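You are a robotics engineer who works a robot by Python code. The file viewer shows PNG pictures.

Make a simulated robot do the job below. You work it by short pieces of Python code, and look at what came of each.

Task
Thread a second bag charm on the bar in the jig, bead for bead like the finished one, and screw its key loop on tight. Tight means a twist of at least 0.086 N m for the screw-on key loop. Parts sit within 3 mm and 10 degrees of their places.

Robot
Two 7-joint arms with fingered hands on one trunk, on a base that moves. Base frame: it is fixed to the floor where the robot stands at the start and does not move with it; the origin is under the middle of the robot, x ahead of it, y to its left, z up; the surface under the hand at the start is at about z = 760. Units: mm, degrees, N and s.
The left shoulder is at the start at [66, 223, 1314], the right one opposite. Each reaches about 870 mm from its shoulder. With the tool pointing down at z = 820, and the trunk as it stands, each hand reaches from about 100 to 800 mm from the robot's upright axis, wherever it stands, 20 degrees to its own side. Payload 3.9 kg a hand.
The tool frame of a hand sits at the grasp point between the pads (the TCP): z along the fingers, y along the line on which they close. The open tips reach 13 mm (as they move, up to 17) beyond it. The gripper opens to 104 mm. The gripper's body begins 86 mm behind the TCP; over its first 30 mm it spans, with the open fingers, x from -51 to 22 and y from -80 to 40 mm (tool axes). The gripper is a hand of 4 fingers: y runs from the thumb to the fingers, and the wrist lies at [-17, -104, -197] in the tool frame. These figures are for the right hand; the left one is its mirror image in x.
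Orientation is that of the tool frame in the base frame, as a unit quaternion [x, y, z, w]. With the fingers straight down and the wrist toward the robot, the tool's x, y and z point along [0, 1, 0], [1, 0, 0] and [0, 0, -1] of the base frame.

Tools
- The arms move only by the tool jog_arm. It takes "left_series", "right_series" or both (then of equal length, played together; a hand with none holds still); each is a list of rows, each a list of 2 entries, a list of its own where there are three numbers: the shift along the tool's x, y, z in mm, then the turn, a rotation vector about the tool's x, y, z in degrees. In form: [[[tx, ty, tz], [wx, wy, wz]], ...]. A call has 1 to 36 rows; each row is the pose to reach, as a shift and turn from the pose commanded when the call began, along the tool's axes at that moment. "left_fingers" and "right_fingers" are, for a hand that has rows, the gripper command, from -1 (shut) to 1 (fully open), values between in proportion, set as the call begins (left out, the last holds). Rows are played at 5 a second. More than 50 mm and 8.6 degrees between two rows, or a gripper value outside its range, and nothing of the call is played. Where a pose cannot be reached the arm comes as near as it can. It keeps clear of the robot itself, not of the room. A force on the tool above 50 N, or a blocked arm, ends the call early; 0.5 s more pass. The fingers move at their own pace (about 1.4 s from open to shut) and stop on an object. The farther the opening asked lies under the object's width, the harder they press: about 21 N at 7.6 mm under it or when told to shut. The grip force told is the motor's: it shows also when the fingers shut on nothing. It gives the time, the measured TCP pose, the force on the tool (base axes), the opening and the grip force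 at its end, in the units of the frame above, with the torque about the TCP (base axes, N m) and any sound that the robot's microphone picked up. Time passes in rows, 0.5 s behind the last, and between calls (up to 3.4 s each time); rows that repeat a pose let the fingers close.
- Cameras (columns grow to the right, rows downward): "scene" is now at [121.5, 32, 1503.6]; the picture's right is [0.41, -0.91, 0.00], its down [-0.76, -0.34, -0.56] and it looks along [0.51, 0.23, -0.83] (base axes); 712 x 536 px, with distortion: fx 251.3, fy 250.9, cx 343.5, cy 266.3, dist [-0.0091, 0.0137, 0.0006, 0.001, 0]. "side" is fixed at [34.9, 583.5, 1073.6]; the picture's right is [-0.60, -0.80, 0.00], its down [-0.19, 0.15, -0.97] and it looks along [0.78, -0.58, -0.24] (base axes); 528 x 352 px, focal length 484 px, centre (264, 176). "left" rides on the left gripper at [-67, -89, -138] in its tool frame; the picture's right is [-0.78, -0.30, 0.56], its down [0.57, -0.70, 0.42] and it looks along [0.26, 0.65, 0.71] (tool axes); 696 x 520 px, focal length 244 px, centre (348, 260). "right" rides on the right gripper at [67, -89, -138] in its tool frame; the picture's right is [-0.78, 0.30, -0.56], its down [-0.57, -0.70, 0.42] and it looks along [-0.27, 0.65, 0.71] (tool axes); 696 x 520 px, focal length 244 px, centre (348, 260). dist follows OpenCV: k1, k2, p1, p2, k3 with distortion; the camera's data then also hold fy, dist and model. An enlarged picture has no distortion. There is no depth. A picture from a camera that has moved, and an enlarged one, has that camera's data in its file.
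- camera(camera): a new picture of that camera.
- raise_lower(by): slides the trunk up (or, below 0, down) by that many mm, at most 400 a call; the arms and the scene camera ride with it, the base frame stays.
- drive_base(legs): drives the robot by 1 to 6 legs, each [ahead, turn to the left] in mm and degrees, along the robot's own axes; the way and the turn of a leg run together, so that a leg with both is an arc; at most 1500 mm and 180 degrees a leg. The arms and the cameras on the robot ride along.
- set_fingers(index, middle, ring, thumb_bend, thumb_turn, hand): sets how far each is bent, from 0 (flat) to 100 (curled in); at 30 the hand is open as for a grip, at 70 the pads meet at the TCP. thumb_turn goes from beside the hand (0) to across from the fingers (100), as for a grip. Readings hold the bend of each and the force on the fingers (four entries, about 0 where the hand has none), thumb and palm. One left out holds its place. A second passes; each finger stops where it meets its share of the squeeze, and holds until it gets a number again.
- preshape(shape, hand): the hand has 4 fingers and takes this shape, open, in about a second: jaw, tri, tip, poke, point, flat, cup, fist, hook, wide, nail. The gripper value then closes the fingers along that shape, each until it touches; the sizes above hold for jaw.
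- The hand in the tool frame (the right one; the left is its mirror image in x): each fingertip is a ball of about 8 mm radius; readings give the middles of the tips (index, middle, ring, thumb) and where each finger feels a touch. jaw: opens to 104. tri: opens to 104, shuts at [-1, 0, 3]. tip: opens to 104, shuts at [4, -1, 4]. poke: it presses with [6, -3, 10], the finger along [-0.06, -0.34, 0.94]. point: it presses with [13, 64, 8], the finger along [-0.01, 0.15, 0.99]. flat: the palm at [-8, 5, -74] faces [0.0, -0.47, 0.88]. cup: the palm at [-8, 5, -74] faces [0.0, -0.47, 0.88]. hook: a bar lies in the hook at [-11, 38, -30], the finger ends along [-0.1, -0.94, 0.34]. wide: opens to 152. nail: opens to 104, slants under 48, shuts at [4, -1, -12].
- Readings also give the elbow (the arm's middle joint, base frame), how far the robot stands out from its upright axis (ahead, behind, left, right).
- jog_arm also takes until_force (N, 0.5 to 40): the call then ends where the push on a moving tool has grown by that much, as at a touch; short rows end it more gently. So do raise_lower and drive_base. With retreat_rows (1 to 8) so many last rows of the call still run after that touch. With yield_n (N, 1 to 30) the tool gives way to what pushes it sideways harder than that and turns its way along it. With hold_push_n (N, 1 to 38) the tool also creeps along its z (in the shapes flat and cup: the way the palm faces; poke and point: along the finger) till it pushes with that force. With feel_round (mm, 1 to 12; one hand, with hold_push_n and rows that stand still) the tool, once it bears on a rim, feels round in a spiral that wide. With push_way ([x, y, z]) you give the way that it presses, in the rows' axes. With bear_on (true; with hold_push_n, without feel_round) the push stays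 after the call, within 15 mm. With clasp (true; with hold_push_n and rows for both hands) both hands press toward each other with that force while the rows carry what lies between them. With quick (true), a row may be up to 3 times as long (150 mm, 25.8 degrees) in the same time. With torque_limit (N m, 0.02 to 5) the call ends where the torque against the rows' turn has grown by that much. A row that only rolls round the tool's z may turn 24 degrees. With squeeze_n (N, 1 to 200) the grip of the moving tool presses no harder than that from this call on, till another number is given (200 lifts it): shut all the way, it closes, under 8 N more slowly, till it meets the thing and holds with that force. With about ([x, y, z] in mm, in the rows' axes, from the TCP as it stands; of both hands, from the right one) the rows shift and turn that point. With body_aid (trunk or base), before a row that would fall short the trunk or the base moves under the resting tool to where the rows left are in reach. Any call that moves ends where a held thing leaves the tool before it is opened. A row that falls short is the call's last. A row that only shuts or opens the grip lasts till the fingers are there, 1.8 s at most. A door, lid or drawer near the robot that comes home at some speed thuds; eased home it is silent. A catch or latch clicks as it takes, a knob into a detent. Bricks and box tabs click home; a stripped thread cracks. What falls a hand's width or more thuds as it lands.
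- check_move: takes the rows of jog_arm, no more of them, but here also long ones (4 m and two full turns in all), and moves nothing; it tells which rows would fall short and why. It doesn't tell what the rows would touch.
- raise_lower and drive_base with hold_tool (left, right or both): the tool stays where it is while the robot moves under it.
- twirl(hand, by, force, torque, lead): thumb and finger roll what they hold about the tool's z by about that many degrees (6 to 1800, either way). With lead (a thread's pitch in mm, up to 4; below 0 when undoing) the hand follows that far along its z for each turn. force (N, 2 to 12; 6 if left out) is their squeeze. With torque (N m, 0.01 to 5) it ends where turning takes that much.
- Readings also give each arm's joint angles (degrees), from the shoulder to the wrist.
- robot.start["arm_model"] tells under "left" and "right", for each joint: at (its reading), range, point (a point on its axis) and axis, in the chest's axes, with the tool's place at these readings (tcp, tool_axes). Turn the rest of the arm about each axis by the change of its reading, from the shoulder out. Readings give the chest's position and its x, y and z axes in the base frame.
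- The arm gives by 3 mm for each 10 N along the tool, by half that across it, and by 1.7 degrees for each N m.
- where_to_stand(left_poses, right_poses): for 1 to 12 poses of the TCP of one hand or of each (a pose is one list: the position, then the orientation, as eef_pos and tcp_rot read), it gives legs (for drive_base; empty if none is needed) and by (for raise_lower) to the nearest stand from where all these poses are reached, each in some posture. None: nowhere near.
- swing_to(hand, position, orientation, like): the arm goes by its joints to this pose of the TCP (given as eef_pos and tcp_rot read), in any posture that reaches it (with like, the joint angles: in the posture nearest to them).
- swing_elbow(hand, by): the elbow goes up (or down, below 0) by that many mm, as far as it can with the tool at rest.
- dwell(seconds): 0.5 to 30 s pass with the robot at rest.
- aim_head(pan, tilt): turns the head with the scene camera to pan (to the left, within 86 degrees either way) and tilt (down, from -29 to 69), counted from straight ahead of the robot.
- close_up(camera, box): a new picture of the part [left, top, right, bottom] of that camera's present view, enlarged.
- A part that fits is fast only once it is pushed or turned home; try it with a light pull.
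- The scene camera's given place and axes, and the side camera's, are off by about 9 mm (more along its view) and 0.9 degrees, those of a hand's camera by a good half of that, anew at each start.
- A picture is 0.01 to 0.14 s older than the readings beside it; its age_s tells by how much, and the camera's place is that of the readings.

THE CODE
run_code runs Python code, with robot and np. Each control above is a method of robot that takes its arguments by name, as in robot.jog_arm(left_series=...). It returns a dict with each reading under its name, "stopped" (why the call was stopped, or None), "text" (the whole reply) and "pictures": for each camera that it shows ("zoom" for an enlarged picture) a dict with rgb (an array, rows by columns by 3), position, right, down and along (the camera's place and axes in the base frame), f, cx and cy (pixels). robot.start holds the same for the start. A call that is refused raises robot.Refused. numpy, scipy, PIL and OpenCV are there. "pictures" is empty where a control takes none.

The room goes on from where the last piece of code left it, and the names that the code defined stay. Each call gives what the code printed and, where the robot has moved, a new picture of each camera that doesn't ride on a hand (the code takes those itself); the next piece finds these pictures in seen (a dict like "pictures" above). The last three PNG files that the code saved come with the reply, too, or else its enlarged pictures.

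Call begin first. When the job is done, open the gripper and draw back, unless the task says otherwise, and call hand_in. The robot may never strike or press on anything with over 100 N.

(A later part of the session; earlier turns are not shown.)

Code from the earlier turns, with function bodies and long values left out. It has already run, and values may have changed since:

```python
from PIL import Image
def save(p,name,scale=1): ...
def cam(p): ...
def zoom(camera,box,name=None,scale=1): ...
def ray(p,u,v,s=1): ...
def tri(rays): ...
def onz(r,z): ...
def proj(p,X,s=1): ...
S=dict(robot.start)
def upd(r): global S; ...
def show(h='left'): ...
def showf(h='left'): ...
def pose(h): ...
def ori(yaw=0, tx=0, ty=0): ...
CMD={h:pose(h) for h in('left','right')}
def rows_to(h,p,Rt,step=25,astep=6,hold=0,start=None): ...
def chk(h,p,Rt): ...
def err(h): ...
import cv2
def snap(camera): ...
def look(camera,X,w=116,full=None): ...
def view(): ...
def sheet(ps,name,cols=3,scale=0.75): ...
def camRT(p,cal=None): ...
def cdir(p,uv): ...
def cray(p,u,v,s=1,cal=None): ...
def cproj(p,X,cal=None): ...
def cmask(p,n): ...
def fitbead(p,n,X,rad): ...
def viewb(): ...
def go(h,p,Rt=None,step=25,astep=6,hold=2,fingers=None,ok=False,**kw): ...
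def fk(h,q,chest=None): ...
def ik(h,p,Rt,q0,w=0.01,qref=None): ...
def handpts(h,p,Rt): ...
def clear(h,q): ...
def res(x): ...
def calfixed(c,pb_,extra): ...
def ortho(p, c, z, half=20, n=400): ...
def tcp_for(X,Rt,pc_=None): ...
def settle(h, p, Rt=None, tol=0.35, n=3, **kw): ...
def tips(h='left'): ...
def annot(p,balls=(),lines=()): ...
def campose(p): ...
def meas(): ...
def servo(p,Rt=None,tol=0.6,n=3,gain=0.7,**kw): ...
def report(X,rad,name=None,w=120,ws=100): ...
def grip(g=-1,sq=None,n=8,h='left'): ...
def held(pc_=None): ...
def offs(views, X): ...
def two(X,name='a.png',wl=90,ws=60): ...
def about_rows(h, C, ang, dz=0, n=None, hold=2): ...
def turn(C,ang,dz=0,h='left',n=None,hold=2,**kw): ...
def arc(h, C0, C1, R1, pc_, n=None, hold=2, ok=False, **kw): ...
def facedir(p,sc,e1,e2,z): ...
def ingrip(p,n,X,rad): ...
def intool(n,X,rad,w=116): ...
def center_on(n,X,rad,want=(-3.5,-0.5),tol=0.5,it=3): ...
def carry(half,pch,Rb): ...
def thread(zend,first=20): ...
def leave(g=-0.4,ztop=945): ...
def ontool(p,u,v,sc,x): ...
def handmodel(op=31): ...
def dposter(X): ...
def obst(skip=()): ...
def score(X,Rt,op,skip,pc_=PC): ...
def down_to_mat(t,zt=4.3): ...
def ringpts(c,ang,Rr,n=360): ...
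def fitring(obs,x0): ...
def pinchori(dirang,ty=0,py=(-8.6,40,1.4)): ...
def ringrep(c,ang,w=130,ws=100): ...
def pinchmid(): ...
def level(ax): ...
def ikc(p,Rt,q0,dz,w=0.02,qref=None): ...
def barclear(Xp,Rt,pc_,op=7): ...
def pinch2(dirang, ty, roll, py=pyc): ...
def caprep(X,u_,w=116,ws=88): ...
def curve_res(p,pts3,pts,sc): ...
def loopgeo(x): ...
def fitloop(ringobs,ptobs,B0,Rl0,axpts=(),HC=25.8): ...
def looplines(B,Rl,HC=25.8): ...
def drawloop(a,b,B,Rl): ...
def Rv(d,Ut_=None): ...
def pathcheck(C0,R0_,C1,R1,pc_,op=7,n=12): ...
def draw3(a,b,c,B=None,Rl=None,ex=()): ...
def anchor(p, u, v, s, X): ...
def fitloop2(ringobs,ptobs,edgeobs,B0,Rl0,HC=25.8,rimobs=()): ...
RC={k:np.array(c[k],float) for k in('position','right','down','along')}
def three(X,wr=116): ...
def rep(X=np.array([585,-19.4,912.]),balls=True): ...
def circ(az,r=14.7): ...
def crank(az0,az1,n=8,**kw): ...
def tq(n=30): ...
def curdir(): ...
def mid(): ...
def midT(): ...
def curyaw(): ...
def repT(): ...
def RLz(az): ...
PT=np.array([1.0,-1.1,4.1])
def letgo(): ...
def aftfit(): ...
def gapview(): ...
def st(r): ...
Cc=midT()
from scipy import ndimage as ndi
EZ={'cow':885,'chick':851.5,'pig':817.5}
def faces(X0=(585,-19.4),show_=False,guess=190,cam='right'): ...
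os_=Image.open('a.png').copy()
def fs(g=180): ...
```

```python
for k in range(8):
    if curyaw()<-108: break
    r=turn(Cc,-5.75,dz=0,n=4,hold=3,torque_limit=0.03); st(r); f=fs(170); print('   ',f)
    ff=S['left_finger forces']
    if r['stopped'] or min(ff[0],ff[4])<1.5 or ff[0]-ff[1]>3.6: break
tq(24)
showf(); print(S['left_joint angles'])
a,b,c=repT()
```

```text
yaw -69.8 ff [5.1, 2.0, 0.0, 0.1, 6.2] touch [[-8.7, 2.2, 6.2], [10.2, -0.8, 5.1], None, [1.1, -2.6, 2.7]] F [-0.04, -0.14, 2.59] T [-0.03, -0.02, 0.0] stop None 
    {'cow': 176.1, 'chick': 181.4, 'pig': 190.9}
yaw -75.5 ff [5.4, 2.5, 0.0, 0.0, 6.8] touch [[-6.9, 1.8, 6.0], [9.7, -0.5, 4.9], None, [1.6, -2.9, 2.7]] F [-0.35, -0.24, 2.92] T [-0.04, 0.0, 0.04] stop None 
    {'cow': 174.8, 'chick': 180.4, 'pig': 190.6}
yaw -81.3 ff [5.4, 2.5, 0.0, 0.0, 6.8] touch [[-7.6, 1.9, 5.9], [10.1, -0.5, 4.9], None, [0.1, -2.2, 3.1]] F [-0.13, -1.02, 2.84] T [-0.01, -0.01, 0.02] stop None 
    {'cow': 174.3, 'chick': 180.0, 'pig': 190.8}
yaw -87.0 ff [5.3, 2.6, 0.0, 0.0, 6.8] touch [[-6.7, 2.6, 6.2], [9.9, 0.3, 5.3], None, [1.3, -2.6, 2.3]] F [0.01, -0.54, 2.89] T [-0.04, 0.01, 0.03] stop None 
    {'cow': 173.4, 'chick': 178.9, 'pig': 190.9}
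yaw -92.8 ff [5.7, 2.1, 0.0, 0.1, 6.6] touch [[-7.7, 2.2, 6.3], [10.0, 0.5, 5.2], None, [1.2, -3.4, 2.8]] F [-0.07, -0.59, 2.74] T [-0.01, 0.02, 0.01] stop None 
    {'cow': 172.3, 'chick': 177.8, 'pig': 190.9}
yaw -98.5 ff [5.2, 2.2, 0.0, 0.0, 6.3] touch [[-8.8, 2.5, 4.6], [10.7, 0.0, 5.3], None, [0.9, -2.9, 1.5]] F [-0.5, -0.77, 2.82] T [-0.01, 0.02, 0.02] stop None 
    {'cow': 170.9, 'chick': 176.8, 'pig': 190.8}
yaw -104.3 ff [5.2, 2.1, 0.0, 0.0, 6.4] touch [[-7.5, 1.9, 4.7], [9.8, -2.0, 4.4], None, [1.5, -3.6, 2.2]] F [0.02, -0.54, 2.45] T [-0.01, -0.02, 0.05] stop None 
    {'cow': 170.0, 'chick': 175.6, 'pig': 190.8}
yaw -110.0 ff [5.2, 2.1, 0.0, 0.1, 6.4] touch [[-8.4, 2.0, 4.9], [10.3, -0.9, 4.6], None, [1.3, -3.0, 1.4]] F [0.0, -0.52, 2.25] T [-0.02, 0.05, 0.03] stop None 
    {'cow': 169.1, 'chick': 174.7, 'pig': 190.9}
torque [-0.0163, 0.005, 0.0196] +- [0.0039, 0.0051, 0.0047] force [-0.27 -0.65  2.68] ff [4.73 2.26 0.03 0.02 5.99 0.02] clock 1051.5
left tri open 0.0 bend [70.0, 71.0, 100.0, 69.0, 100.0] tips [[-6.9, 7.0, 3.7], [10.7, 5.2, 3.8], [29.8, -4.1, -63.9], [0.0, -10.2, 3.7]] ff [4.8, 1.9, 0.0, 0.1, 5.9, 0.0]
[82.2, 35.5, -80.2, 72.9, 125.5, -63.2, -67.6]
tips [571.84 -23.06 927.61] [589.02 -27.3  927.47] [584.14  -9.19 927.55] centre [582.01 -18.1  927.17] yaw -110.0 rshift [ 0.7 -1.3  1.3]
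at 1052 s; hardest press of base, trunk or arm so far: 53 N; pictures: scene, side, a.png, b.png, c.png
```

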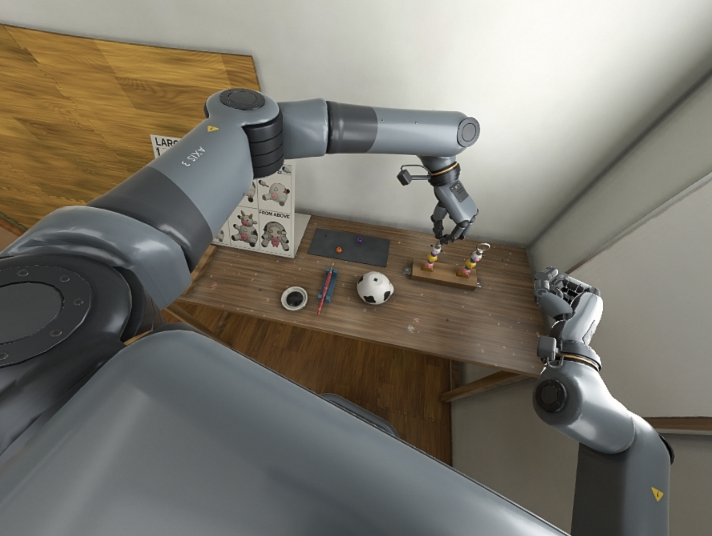

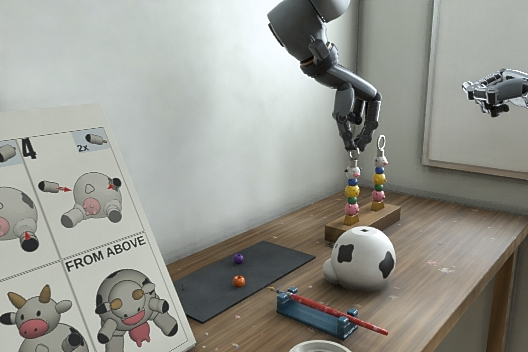

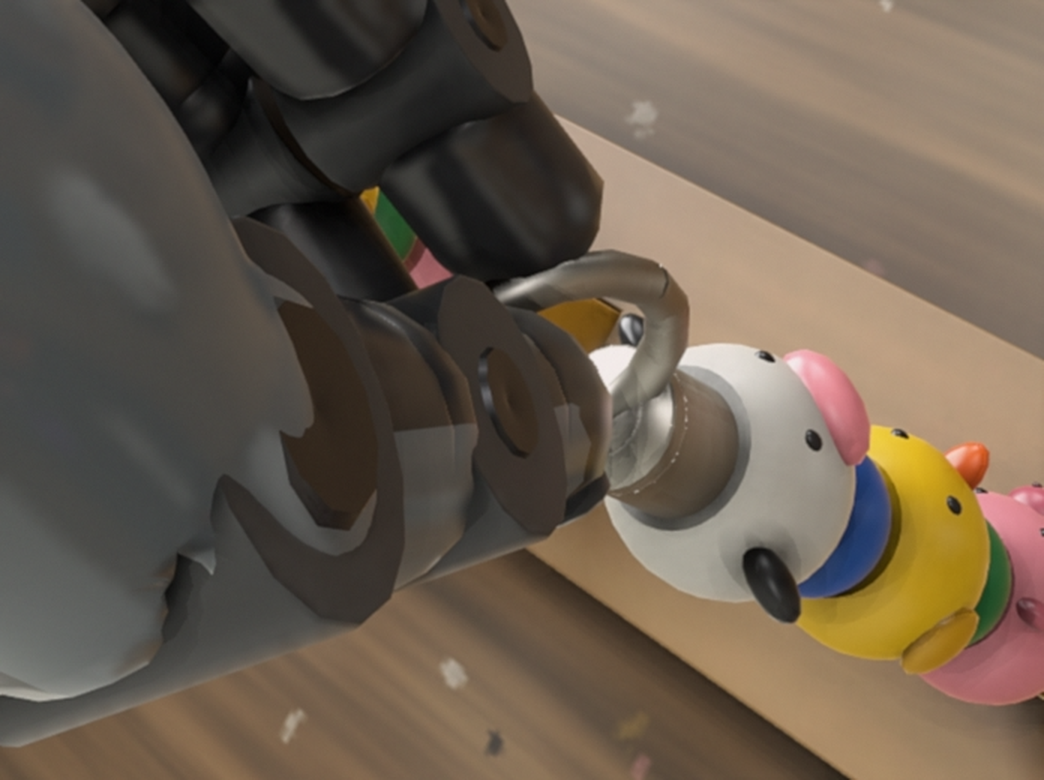

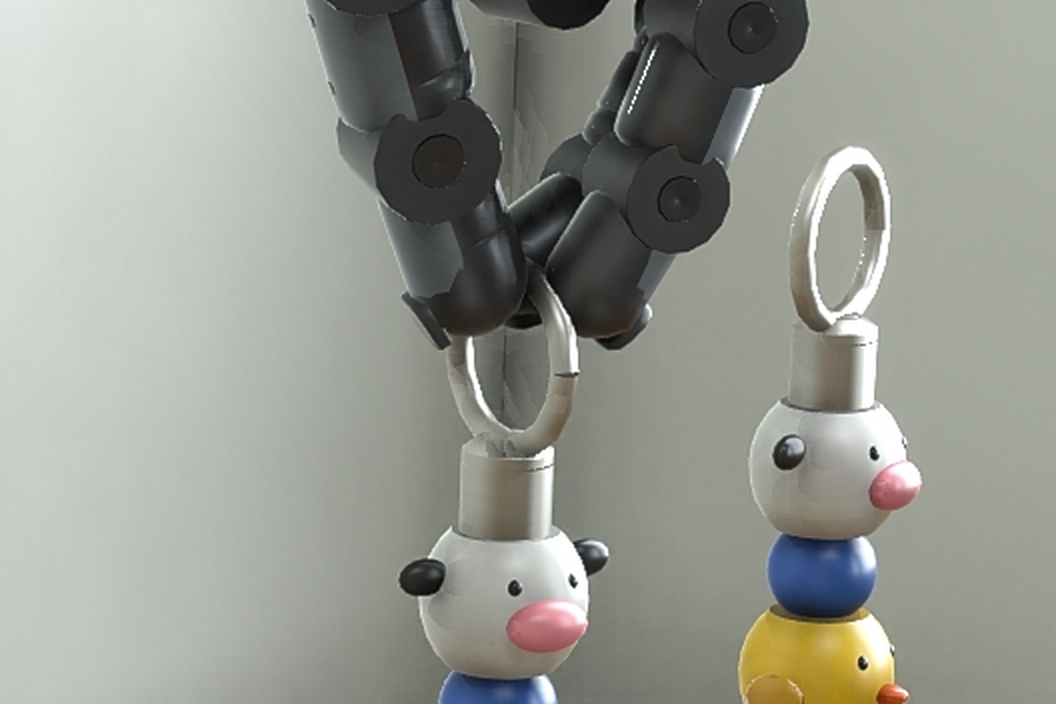

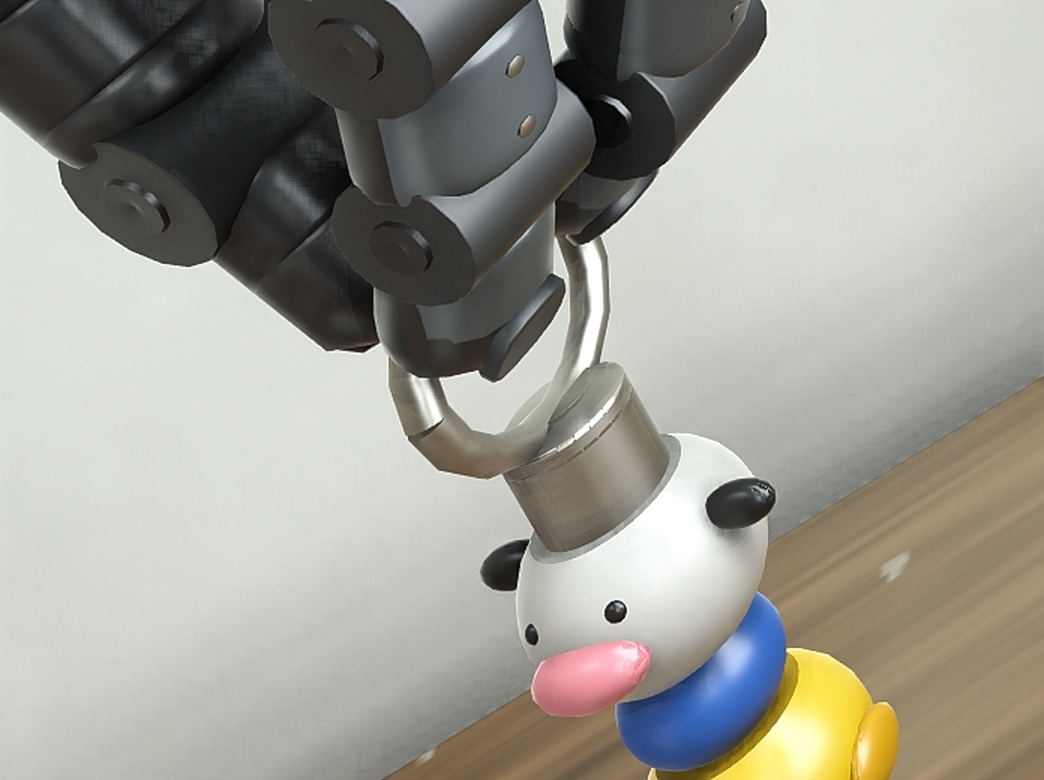

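```python
def regrip(z=925.0,yaw=70,sq=7):
    letgo()
    arc('left',None,np.array([584.5,-20.0,950]),ori(-20),PT,n=14,hold=0)
    r=upd(robot.swing_elbow(hand='left',by=-60))
    arc('left',None,np.array([585.0,-21.1,950]),ori(yaw),PT,n=14,hold=1)
    arc('left',None,np.array([585.0,-21.1,z]),ori(yaw),PT,n=8,hold=3,until_force=1.5); show()
    r=grip(-1,sq,12); st(r)
    r=go('left',CMD['left'][0]+[0,0,-0.6],step=0.6,hold=4); st(r)
    return midT()
Cc=regrip(924.8)
print(fs(165))
for k in range(6):
    r=turn(Cc,-6,dz=0,n=4,hold=3,torque_limit=0.03); st(r); f=fs(160); print('   ',f)
    ff=S['left_finger forces']
    if r['stopped'] or min(ff[0],ff[4])<1.5 or ff[0]-ff[1]>4.5: break
tq(24)
showf(); print(S['left_joint angles'])
a,b,c=repT()
```

```text
left tri open 17.1 bend [63.0, 63.0, 95.0, 63.0, 100.0] tips [[-7.5, 17.3, 5.2], [10.4, 16.5, 4.8], [30.0, -7.1, -53.8], [0.2, -17.9, 3.8]] ff [0.1, 0.0, 0.0, 0.0, 0.0, 0.0]
left pos [586.6, -18.7, 929.9] q [0.175, 0.984, 0.0, 0.0] F [-0.3, 0.5, -0.2] T [0.02, -0.02, 0.0] open 17.1 gf 0.1 stopped None
yaw 70.0 ff [6.9, 1.1, 0.1, 0.0, 7.1] touch [[-5.9, -0.5, 6.3], [9.9, 0.1, 5.2], None, [1.0, -3.8, 4.5]] F [0.23, 0.24, 1.89] T [0.01, -0.03, 0.03] stop None 
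yaw 70.0 ff [6.9, 1.2, 0.0, 0.0, 7.6] touch [[-5.6, -1.2, 5.7], [9.9, 0.3, 4.1], None, [1.1, -4.4, 2.6]] F [0.75, -0.18, 3.67] T [0.01, -0.02, 0.04] stop None 
{'cow': 164.1, 'chick': 169.9, 'pig': 190.8}
yaw 64.0 ff [7.1, 0.8, 0.0, 0.1, 7.6] touch [[-7.2, -0.8, 6.2], [9.5, -1.1, 4.5], None, [1.2, -3.8, 3.4]] F [0.55, -0.21, 3.07] T [0.01, -0.02, 0.05] stop None 
    {'cow': 162.9, 'chick': 168.8, 'pig': 190.8}
torque [0.0004, -0.0254, 0.0271] +- [0.0036, 0.0036, 0.0033] force [ 0.62 -0.38  3.36] ff [6.56 1.26 0.02 0.03 7.33 0.03] clock 1084.5
left tri open 0.0 bend [68.0, 71.0, 100.0, 69.0, 100.0] tips [[-6.5, 3.7, 3.6], [11.0, 6.0, 1.6], [30.5, -5.2, -63.5], [-0.7, -11.2, 2.3]] ff [6.8, 1.3, 0.0, 0.1, 7.6, 0.1]
[87.9, 19.3, -91.3, 82.3, 69.6, -101.8, 144.9]
tips [593.97 -18.71 927.15] [579.25  -8.96 929.15] [582.21 -29.55 928.43] centre [585.12 -19.73 926.64] yaw 64.0 rshift [ 0.7 -1.3  1.3]
at 1084 s; hardest press of base, trunk or arm so far: 53 N; pictures: scene, side, a.png, b.png, c.png
```

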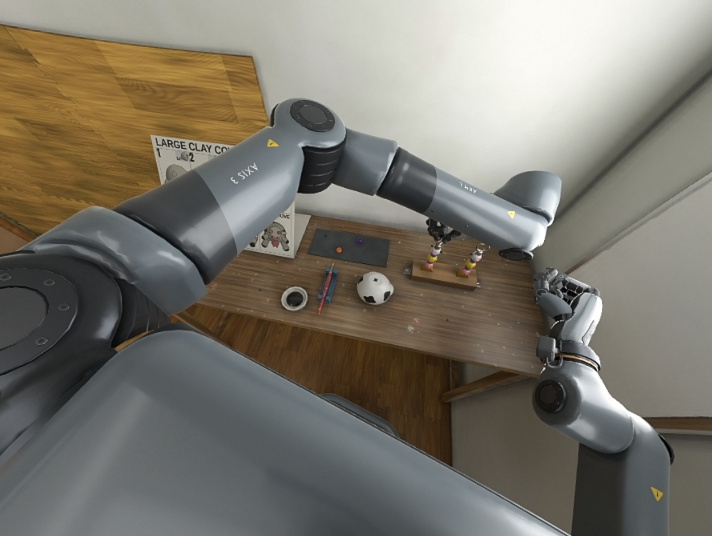

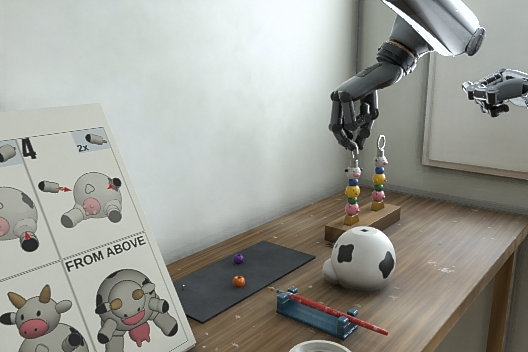

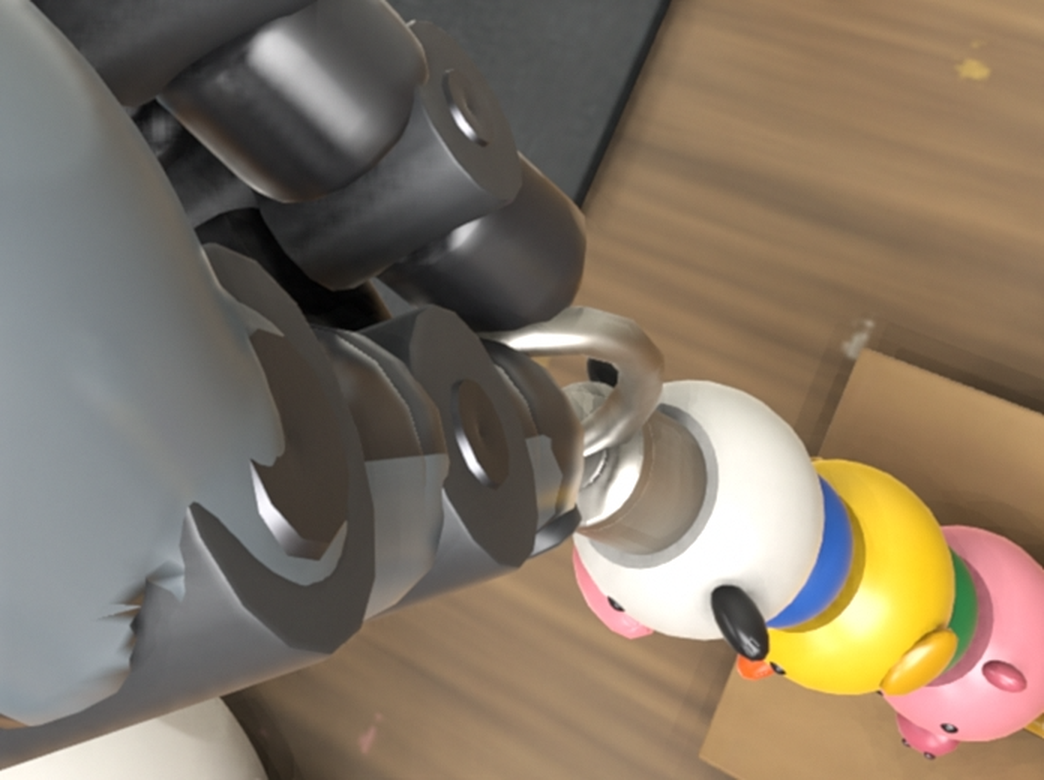

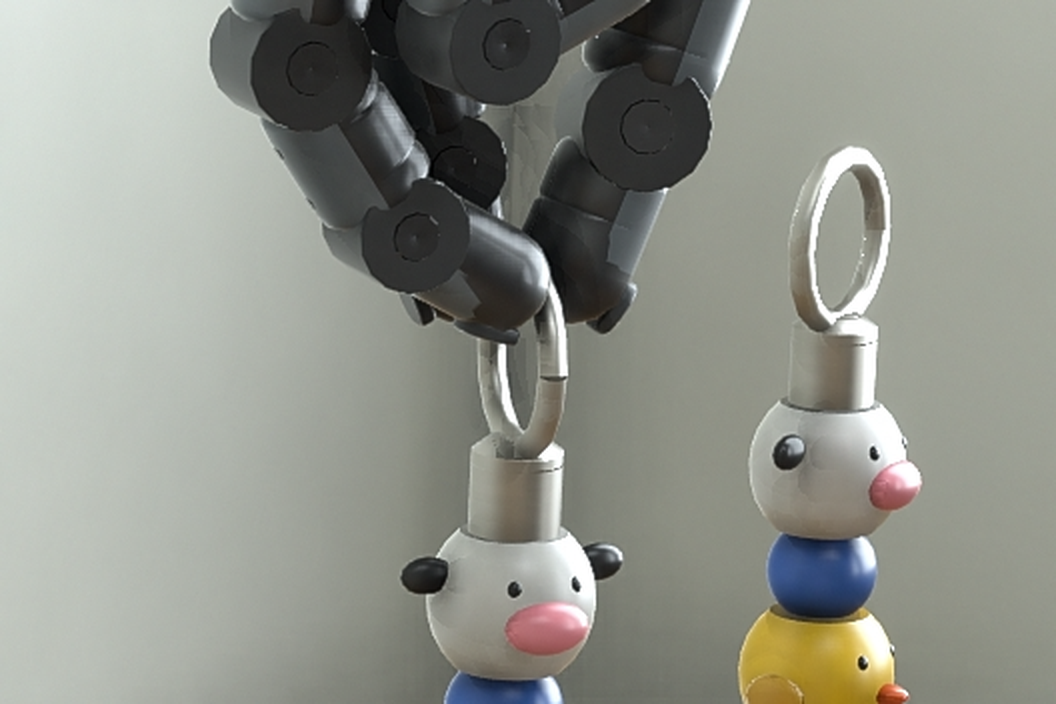

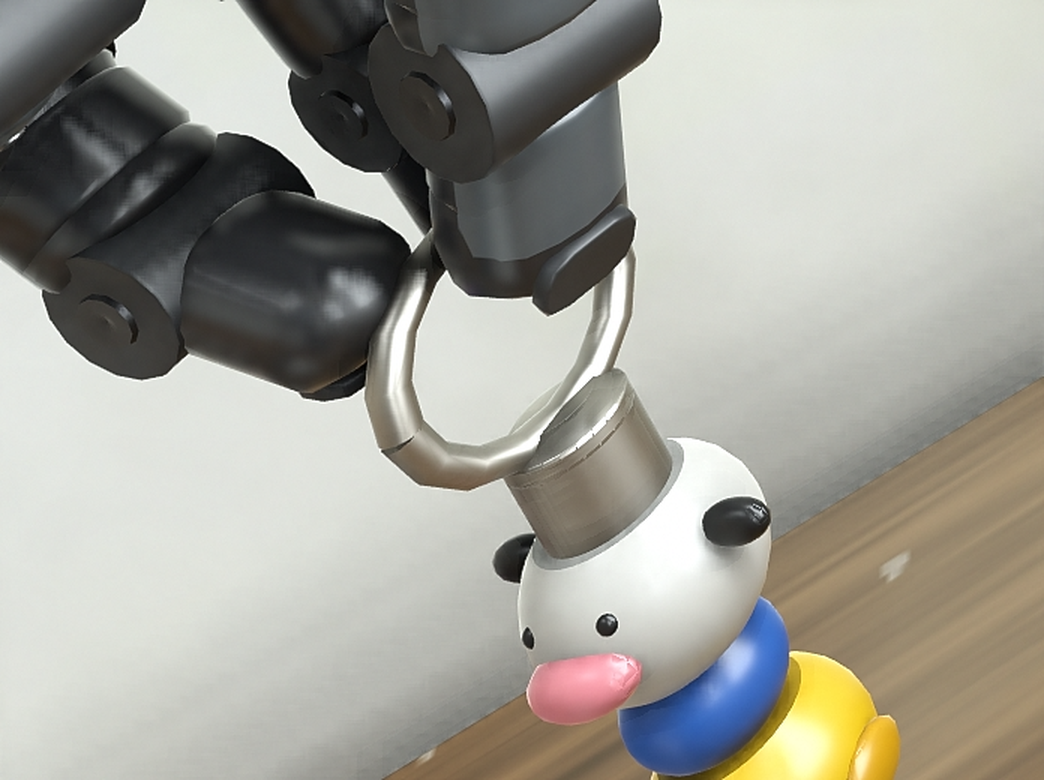

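```python
grip(-0.75,None,7); showf()
go('left',CMD['left'][0]+[0,0,-1.0],step=1,hold=2)
r=grip(-1,10,12); st(r); showf()
Cc=midT()
for k in range(3):
    r=turn(Cc,-6,dz=0,n=4,hold=3,torque_limit=0.04); st(r); f=fs(160); print('   ',f)
    ff=S['left_finger forces']
    if r['stopped'] or min(ff[0],ff[4])<1.5: break
tq(24)
showf(); print(S['left_joint angles'])
a,b,c=repT()
```

```text
left tri open 13.8 bend [65.0, 65.0, 95.0, 65.0, 100.0] tips [[-8.6, 14.2, 3.6], [10.4, 14.1, 2.8], [29.1, -7.3, -54.0], [-0.2, -14.9, 2.8]] ff [0.0, 0.0, 0.0, 0.0, 0.0, 0.0]
yaw 64.0 ff [5.4, 3.6, 0.0, 0.1, 9.1] touch [[-6.9, 0.5, 3.4], [10.7, 2.3, 3.2], None, [-0.7, -2.5, 1.4]] F [-0.04, 0.21, -0.04] T [0.04, -0.02, -0.01] stop None 
left tri open 0.5 bend [70.0, 71.0, 100.0, 69.0, 100.0] tips [[-7.6, 5.8, 3.9], [10.9, 7.0, 3.6], [30.3, -4.8, -63.8], [0.6, -9.1, 1.9]] ff [5.4, 3.6, 0.0, 0.1, 9.1, 0.0]
yaw 58.0 ff [6.1, 3.0, 0.1, 0.0, 9.1] touch [[-8.3, 0.7, 3.3], [10.4, -0.2, 3.1], None, [-0.5, -4.9, -0.2]] F [0.03, -0.07, 0.13] T [0.02, 0.0, 0.01] stop None 
    {'cow': None, 'chick': 165.9, 'pig': 190.4}
yaw 52.0 ff [6.2, 2.8, 0.0, 0.0, 9.1] touch [[-8.0, 1.4, 4.2], [10.4, -0.6, 2.8], None, [1.0, -4.2, 1.0]] F [-0.04, -0.08, -0.15] T [0.02, -0.02, 0.04] stop None 
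    {'cow': None, 'chick': 164.3, 'pig': 190.9}
yaw 46.0 ff [6.3, 2.8, 0.1, 0.0, 9.1] touch [[-7.6, 0.9, 4.4], [10.3, -1.7, 3.2], None, [1.2, -3.5, 1.0]] F [-0.26, 0.42, -0.24] T [0.04, -0.04, 0.03] stop None 
    {'cow': None, 'chick': 163.1, 'pig': 190.8}
torque [0.0283, -0.0146, 0.0146] +- [0.0036, 0.0045, 0.0038] force [ 0.06  0.2  -0.07] ff [6.   3.28 0.04 0.04 9.3  0.05] clock 1108.7
left tri open 0.0 bend [70.0, 71.0, 100.0, 70.0, 100.0] tips [[-7.6, 5.8, 3.9], [11.6, 5.7, 2.9], [29.2, -4.3, -65.7], [0.0, -8.6, 3.2]] ff [6.0, 3.5, 0.0, 0.0, 9.5, 0.1]
[89.5, 25.5, -95.3, 92.2, 63.7, -92.8, 134.2]
tips [595.57 -19.71 926.  ] [581.7   -6.44 927.08] [580.1  -24.78 926.78] centre [584.59 -18.69 925.86] yaw 46.0 rshift [ 1.2 -1.2  1.1]
at 1109 s; hardest press of base, trunk or arm so far: 53 N; pictures: scene, side, a.png, b.png, c.png
```

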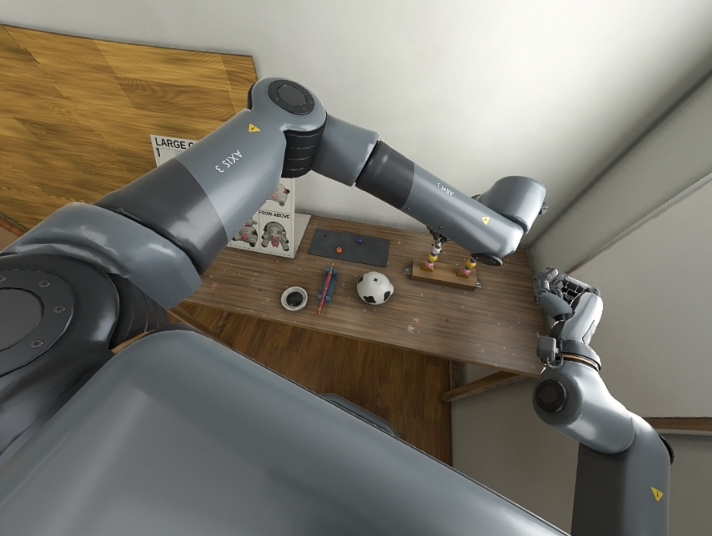

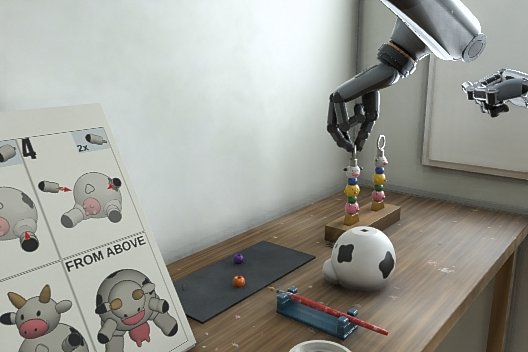

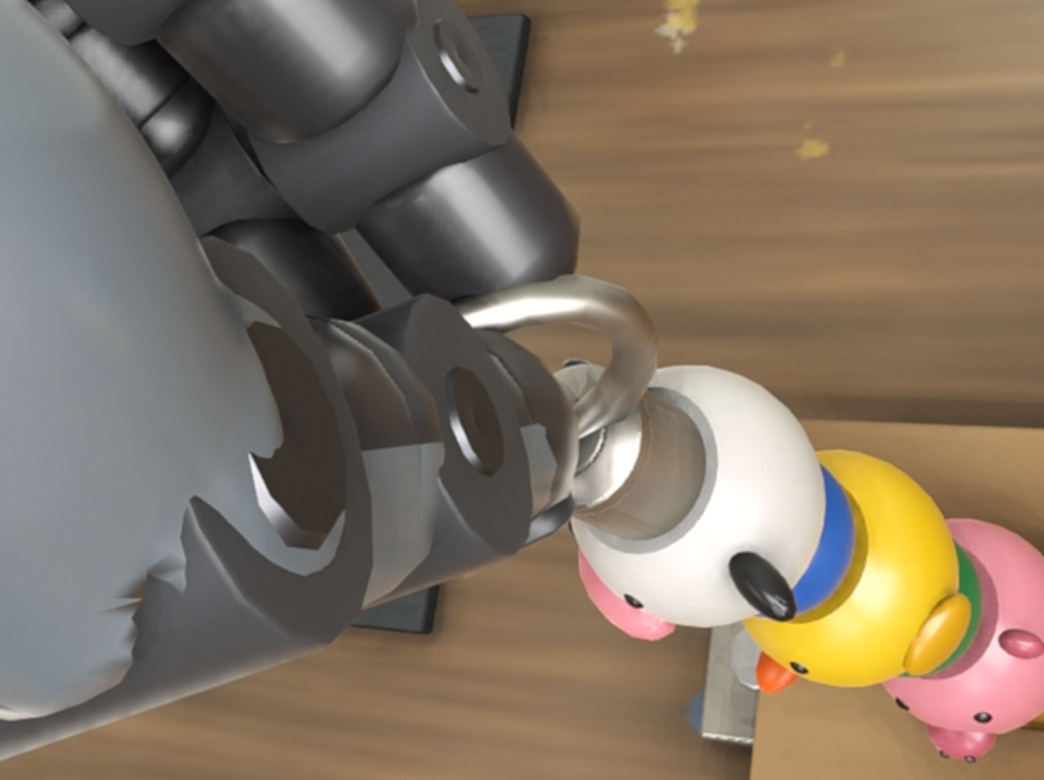

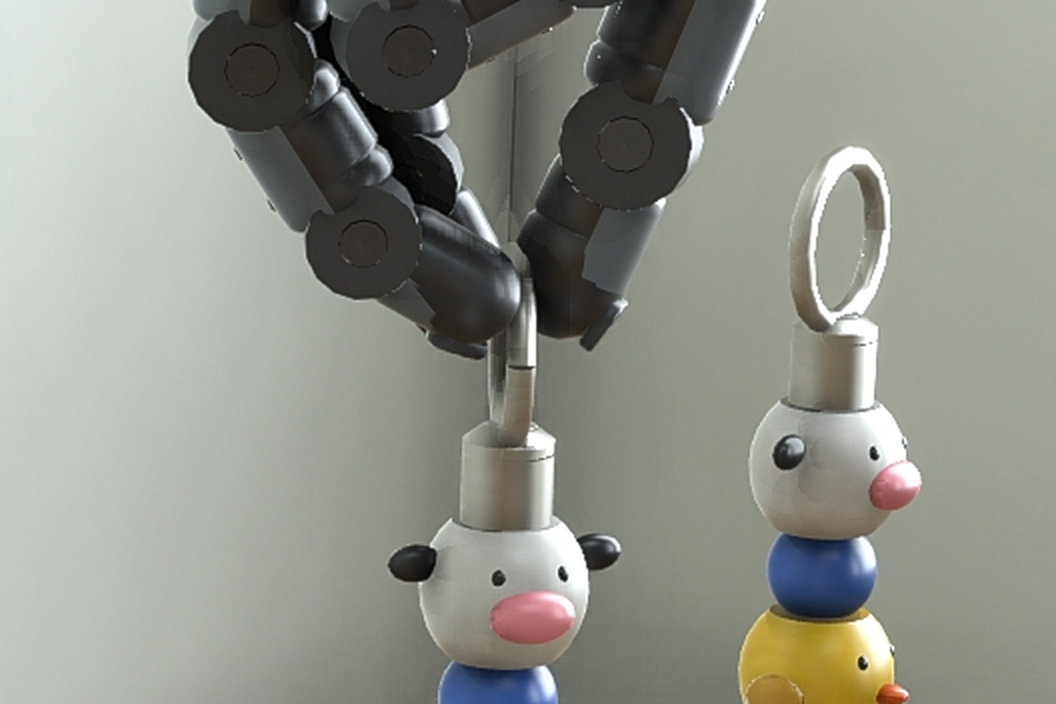

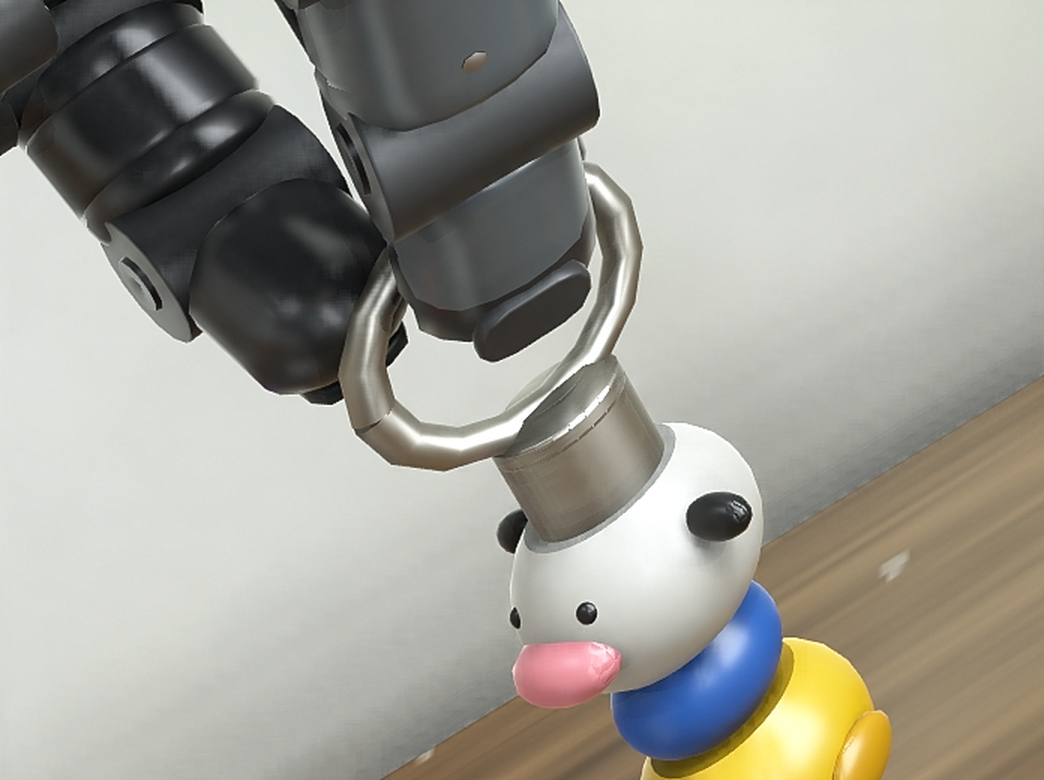

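```python
r=go('left',CMD['left'][0]+[0,0,-1.5],step=0.5,hold=3); st(r)
Cc=midT()
for k in range(6):
    r=turn(Cc,-8,dz=0,n=5,hold=3,torque_limit=0.03); st(r); f=fs(150); print('   ',f)
    ff=S['left_finger forces']
    if r['stopped'] or min(ff[0],ff[4])<1.5 or ff[0]-ff[1]>6: break
tq(24)
showf(); print(S['left_joint angles'])
a,b,c=repT()
```

```text
yaw 46.0 ff [5.9, 3.6, 0.1, 0.0, 9.3] touch [[-8.0, 1.1, 4.1], [10.0, -0.3, 2.3], None, [0.1, -2.7, 1.1]] F [0.24, 0.54, 0.0] T [0.02, -0.02, 0.01] stop None 
yaw 38.0 ff [6.5, 2.9, 0.0, 0.1, 9.4] touch [[-8.6, 1.0, 4.2], [9.8, -0.2, 2.9], None, [-0.6, -3.3, 0.9]] F [-0.13, -0.42, -0.02] T [0.01, 0.01, 0.08] stop None 
    {'cow': None, 'chick': None, 'pig': 191.1}
yaw 30.0 ff [6.6, 2.9, 0.0, 0.0, 9.2] touch [[-8.3, 1.4, 3.5], [10.3, -0.7, 2.8], None, [0.3, -4.8, 0.4]] F [0.33, -0.04, -0.04] T [0.0, -0.08, 0.03] stop None 
    {'cow': None, 'chick': None, 'pig': 190.8}
yaw 22.0 ff [7.0, 2.5, 0.0, 0.1, 9.6] touch [[-8.0, 1.4, 3.2], [9.7, -0.7, 3.1], None, [0.1, -2.4, 0.4]] F [0.02, 0.16, 0.65] T [0.03, -0.08, 0.03] stop None 
    {'cow': None, 'chick': None, 'pig': 190.4}
yaw 14.0 ff [6.9, 2.5, 0.0, 0.0, 9.5] touch [[-8.8, 1.6, 3.7], [9.5, -0.4, 3.0], None, [-0.3, -2.5, -0.5]] F [0.51, 0.42, 0.09] T [-0.03, -0.03, 0.03] stop None 
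    {'cow': None, 'chick': None, 'pig': 190.9}
yaw 6.0 ff [7.0, 2.4, 0.0, 0.1, 9.4] touch [[-8.3, 1.2, 3.4], [9.8, 0.6, 3.6], None, [-1.0, -3.1, -0.3]] F [0.29, -0.3, -0.28] T [0.01, -0.04, 0.06] stop None 
    {'cow': None, 'chick': None, 'pig': 190.7}
yaw -2.0 ff [7.2, 2.2, 0.1, 0.0, 9.6] touch [[-9.2, 0.9, 4.3], [9.6, -0.2, 3.2], None, [0.2, -2.7, -0.5]] F [0.26, -0.06, -0.1] T [-0.01, -0.06, 0.06] stop None 
    {'cow': None, 'chick': None, 'pig': 190.6}
torque [-0.0063, -0.0388, 0.0213] +- [0.0041, 0.0041, 0.0044] force [ 0.12 -0.02 -0.01] ff [5.95 2.94 0.02 0.02 8.94 0.02] clock 1133.2
left tri open 0.0 bend [70.0, 71.0, 100.0, 69.0, 100.0] tips [[-7.6, 5.8, 3.9], [11.1, 6.1, 2.9], [29.2, -4.3, -65.7], [-0.6, -9.2, 3.3]] ff [5.6, 3.1, 0.0, 0.0, 8.6, 0.1]
[89.5, 41.0, -101.4, 106.9, 46.1, -62.8, 101.0]
tips [591.37 -28.73 924.02] [592.29 -10.06 925.1 ] [576.61 -21.24 924.62] centre [584.76 -19.91 923.84] yaw -2.0 rshift [ 1.1 -1.2  1.1]
at 1133 s; hardest press of base, trunk or arm so far: 53 N; pictures: scene, side, a.png, b.png, c.png
```

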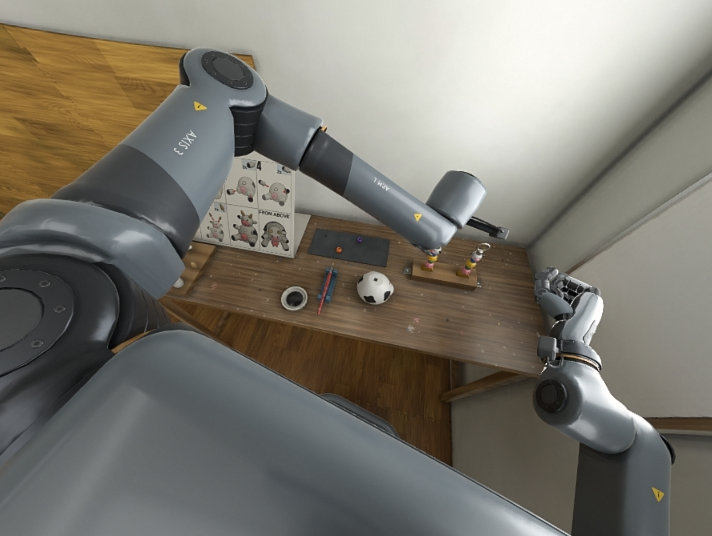

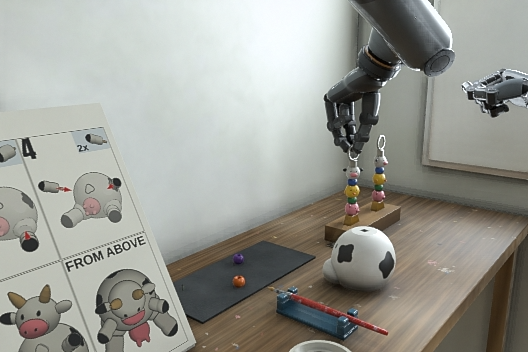

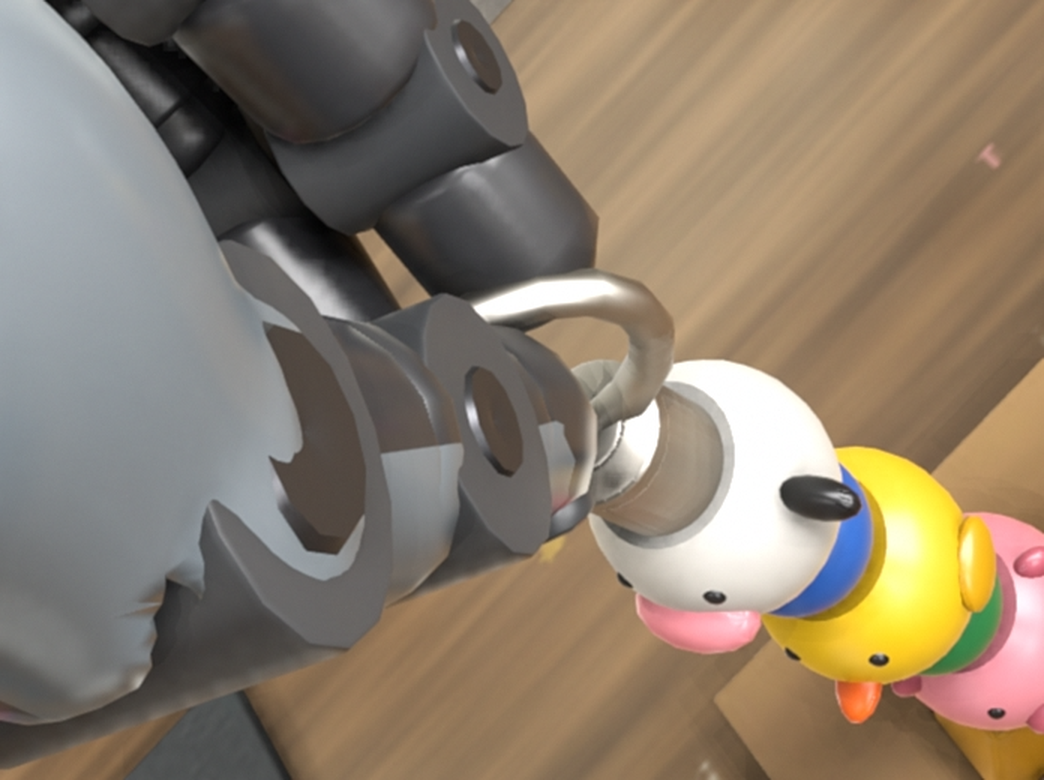

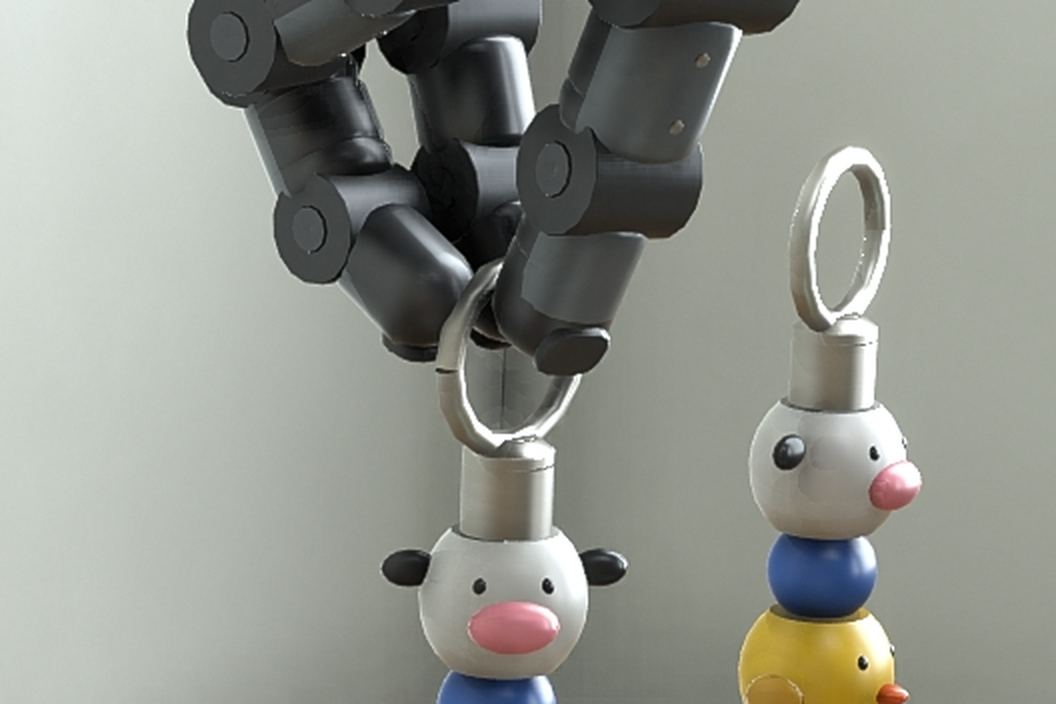

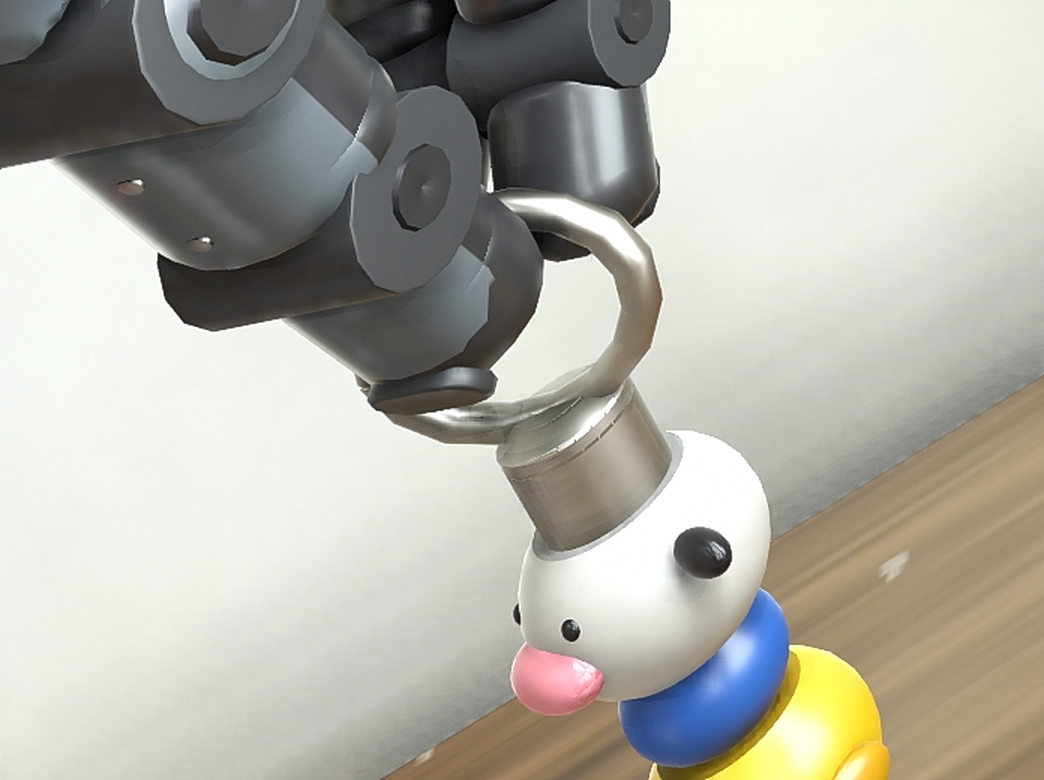

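```python
def fs2(g=140):
    out={}; full=snap('side')
    for nm,z in EZ.items():
        X=np.array([585,-19.4,z]); p=look('side',X,88,full); im=np.asarray(p['rgb']).astype(float); u0,v0=cproj(p,X)
        dark=im.max(2)<80; lab,n=ndi.label(dark); c_=[]
        for i,s in enumerate(ndi.find_objects(lab)):
            m=lab[s]==i+1; A=m.sum(); h,w=m.shape
            if 12<A<70 and max(h,w)<12:
                v,u=ndi.center_of_mass(m); u+=s[1].start; v+=s[0].start
                if abs(u-u0)<40 and -3<v-v0<16: c_.append(u)
        if len(c_)==2:
            sc=p['f']/np.linalg.norm(X-camRT(p)[0])*1.06; row=im[int(v0+14)]; 
            out[nm]=round(132.4+np.degrees(np.arcsin(np.clip((np.mean(c_)-u0)/sc/10.6,-1,1))),0)
        else: out[nm]=None
    return out
print(fs2())
for k in range(6):
    r=turn(Cc,-8,dz=0,n=5,hold=3,torque_limit=0.03); st(r); print('   ',fs2())
    ff=S['left_finger forces']
    if r['stopped'] or min(ff[0],ff[4])<1.5 or ff[0]-ff[1]>7.5: break
tq(24)
showf(); print(S['left_joint angles'])
a,b,c=repT()
```

```text
{'cow': np.float64(135.0), 'chick': np.float64(142.0), 'pig': None}
!! stopped/short stopped in row 5 (left hand): the torque grew by the amount asked; the commanded pose is now the measured one [586.2 -21.  927. ] [585.91 -22.28 925.8 ]
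yaw -8.0 ff [6.8, 2.4, 0.1, 0.1, 9.1] touch [[-8.8, 1.5, 3.3], [9.9, -1.0, 2.5], None, [-0.3, -4.0, -0.1]] F None T [0.02, -0.02, 0.05] stop stopped in row 5 (left hand): the torque grew by the amount asked; the commanded pose is now the measured one 
    {'cow': np.float64(133.0), 'chick': np.float64(140.0), 'pig': None}
torque [-0.0038, -0.0413, 0.0383] +- [0.0042, 0.0038, 0.0049] force [ 0.21  0.12 -0.07] ff [6.09 2.65 0.02 0.02 8.72 0.02] clock 1146.8
left tri open 0.0 bend [70.0, 71.0, 100.0, 69.0, 100.0] tips [[-7.9, 5.8, 3.5], [10.6, 6.3, 3.1], [29.2, -4.3, -65.7], [-0.6, -9.2, 3.3]] ff [6.0, 2.3, 0.0, 0.0, 8.7, 0.0]
[89.2, 42.7, -101.6, 107.4, 45.4, -58.2, 95.5]
tips [591.8  -27.87 922.54] [594.8   -9.61 922.98] [577.93 -18.6  922.78] centre [586.17 -18.12 921.97] yaw -8.0 rshift [ 1.1 -1.2  1.1]
at 1147 s; hardest press of base, trunk or arm so far: 53 N; pictures: scene, side, a.png, b.png, c.png
```

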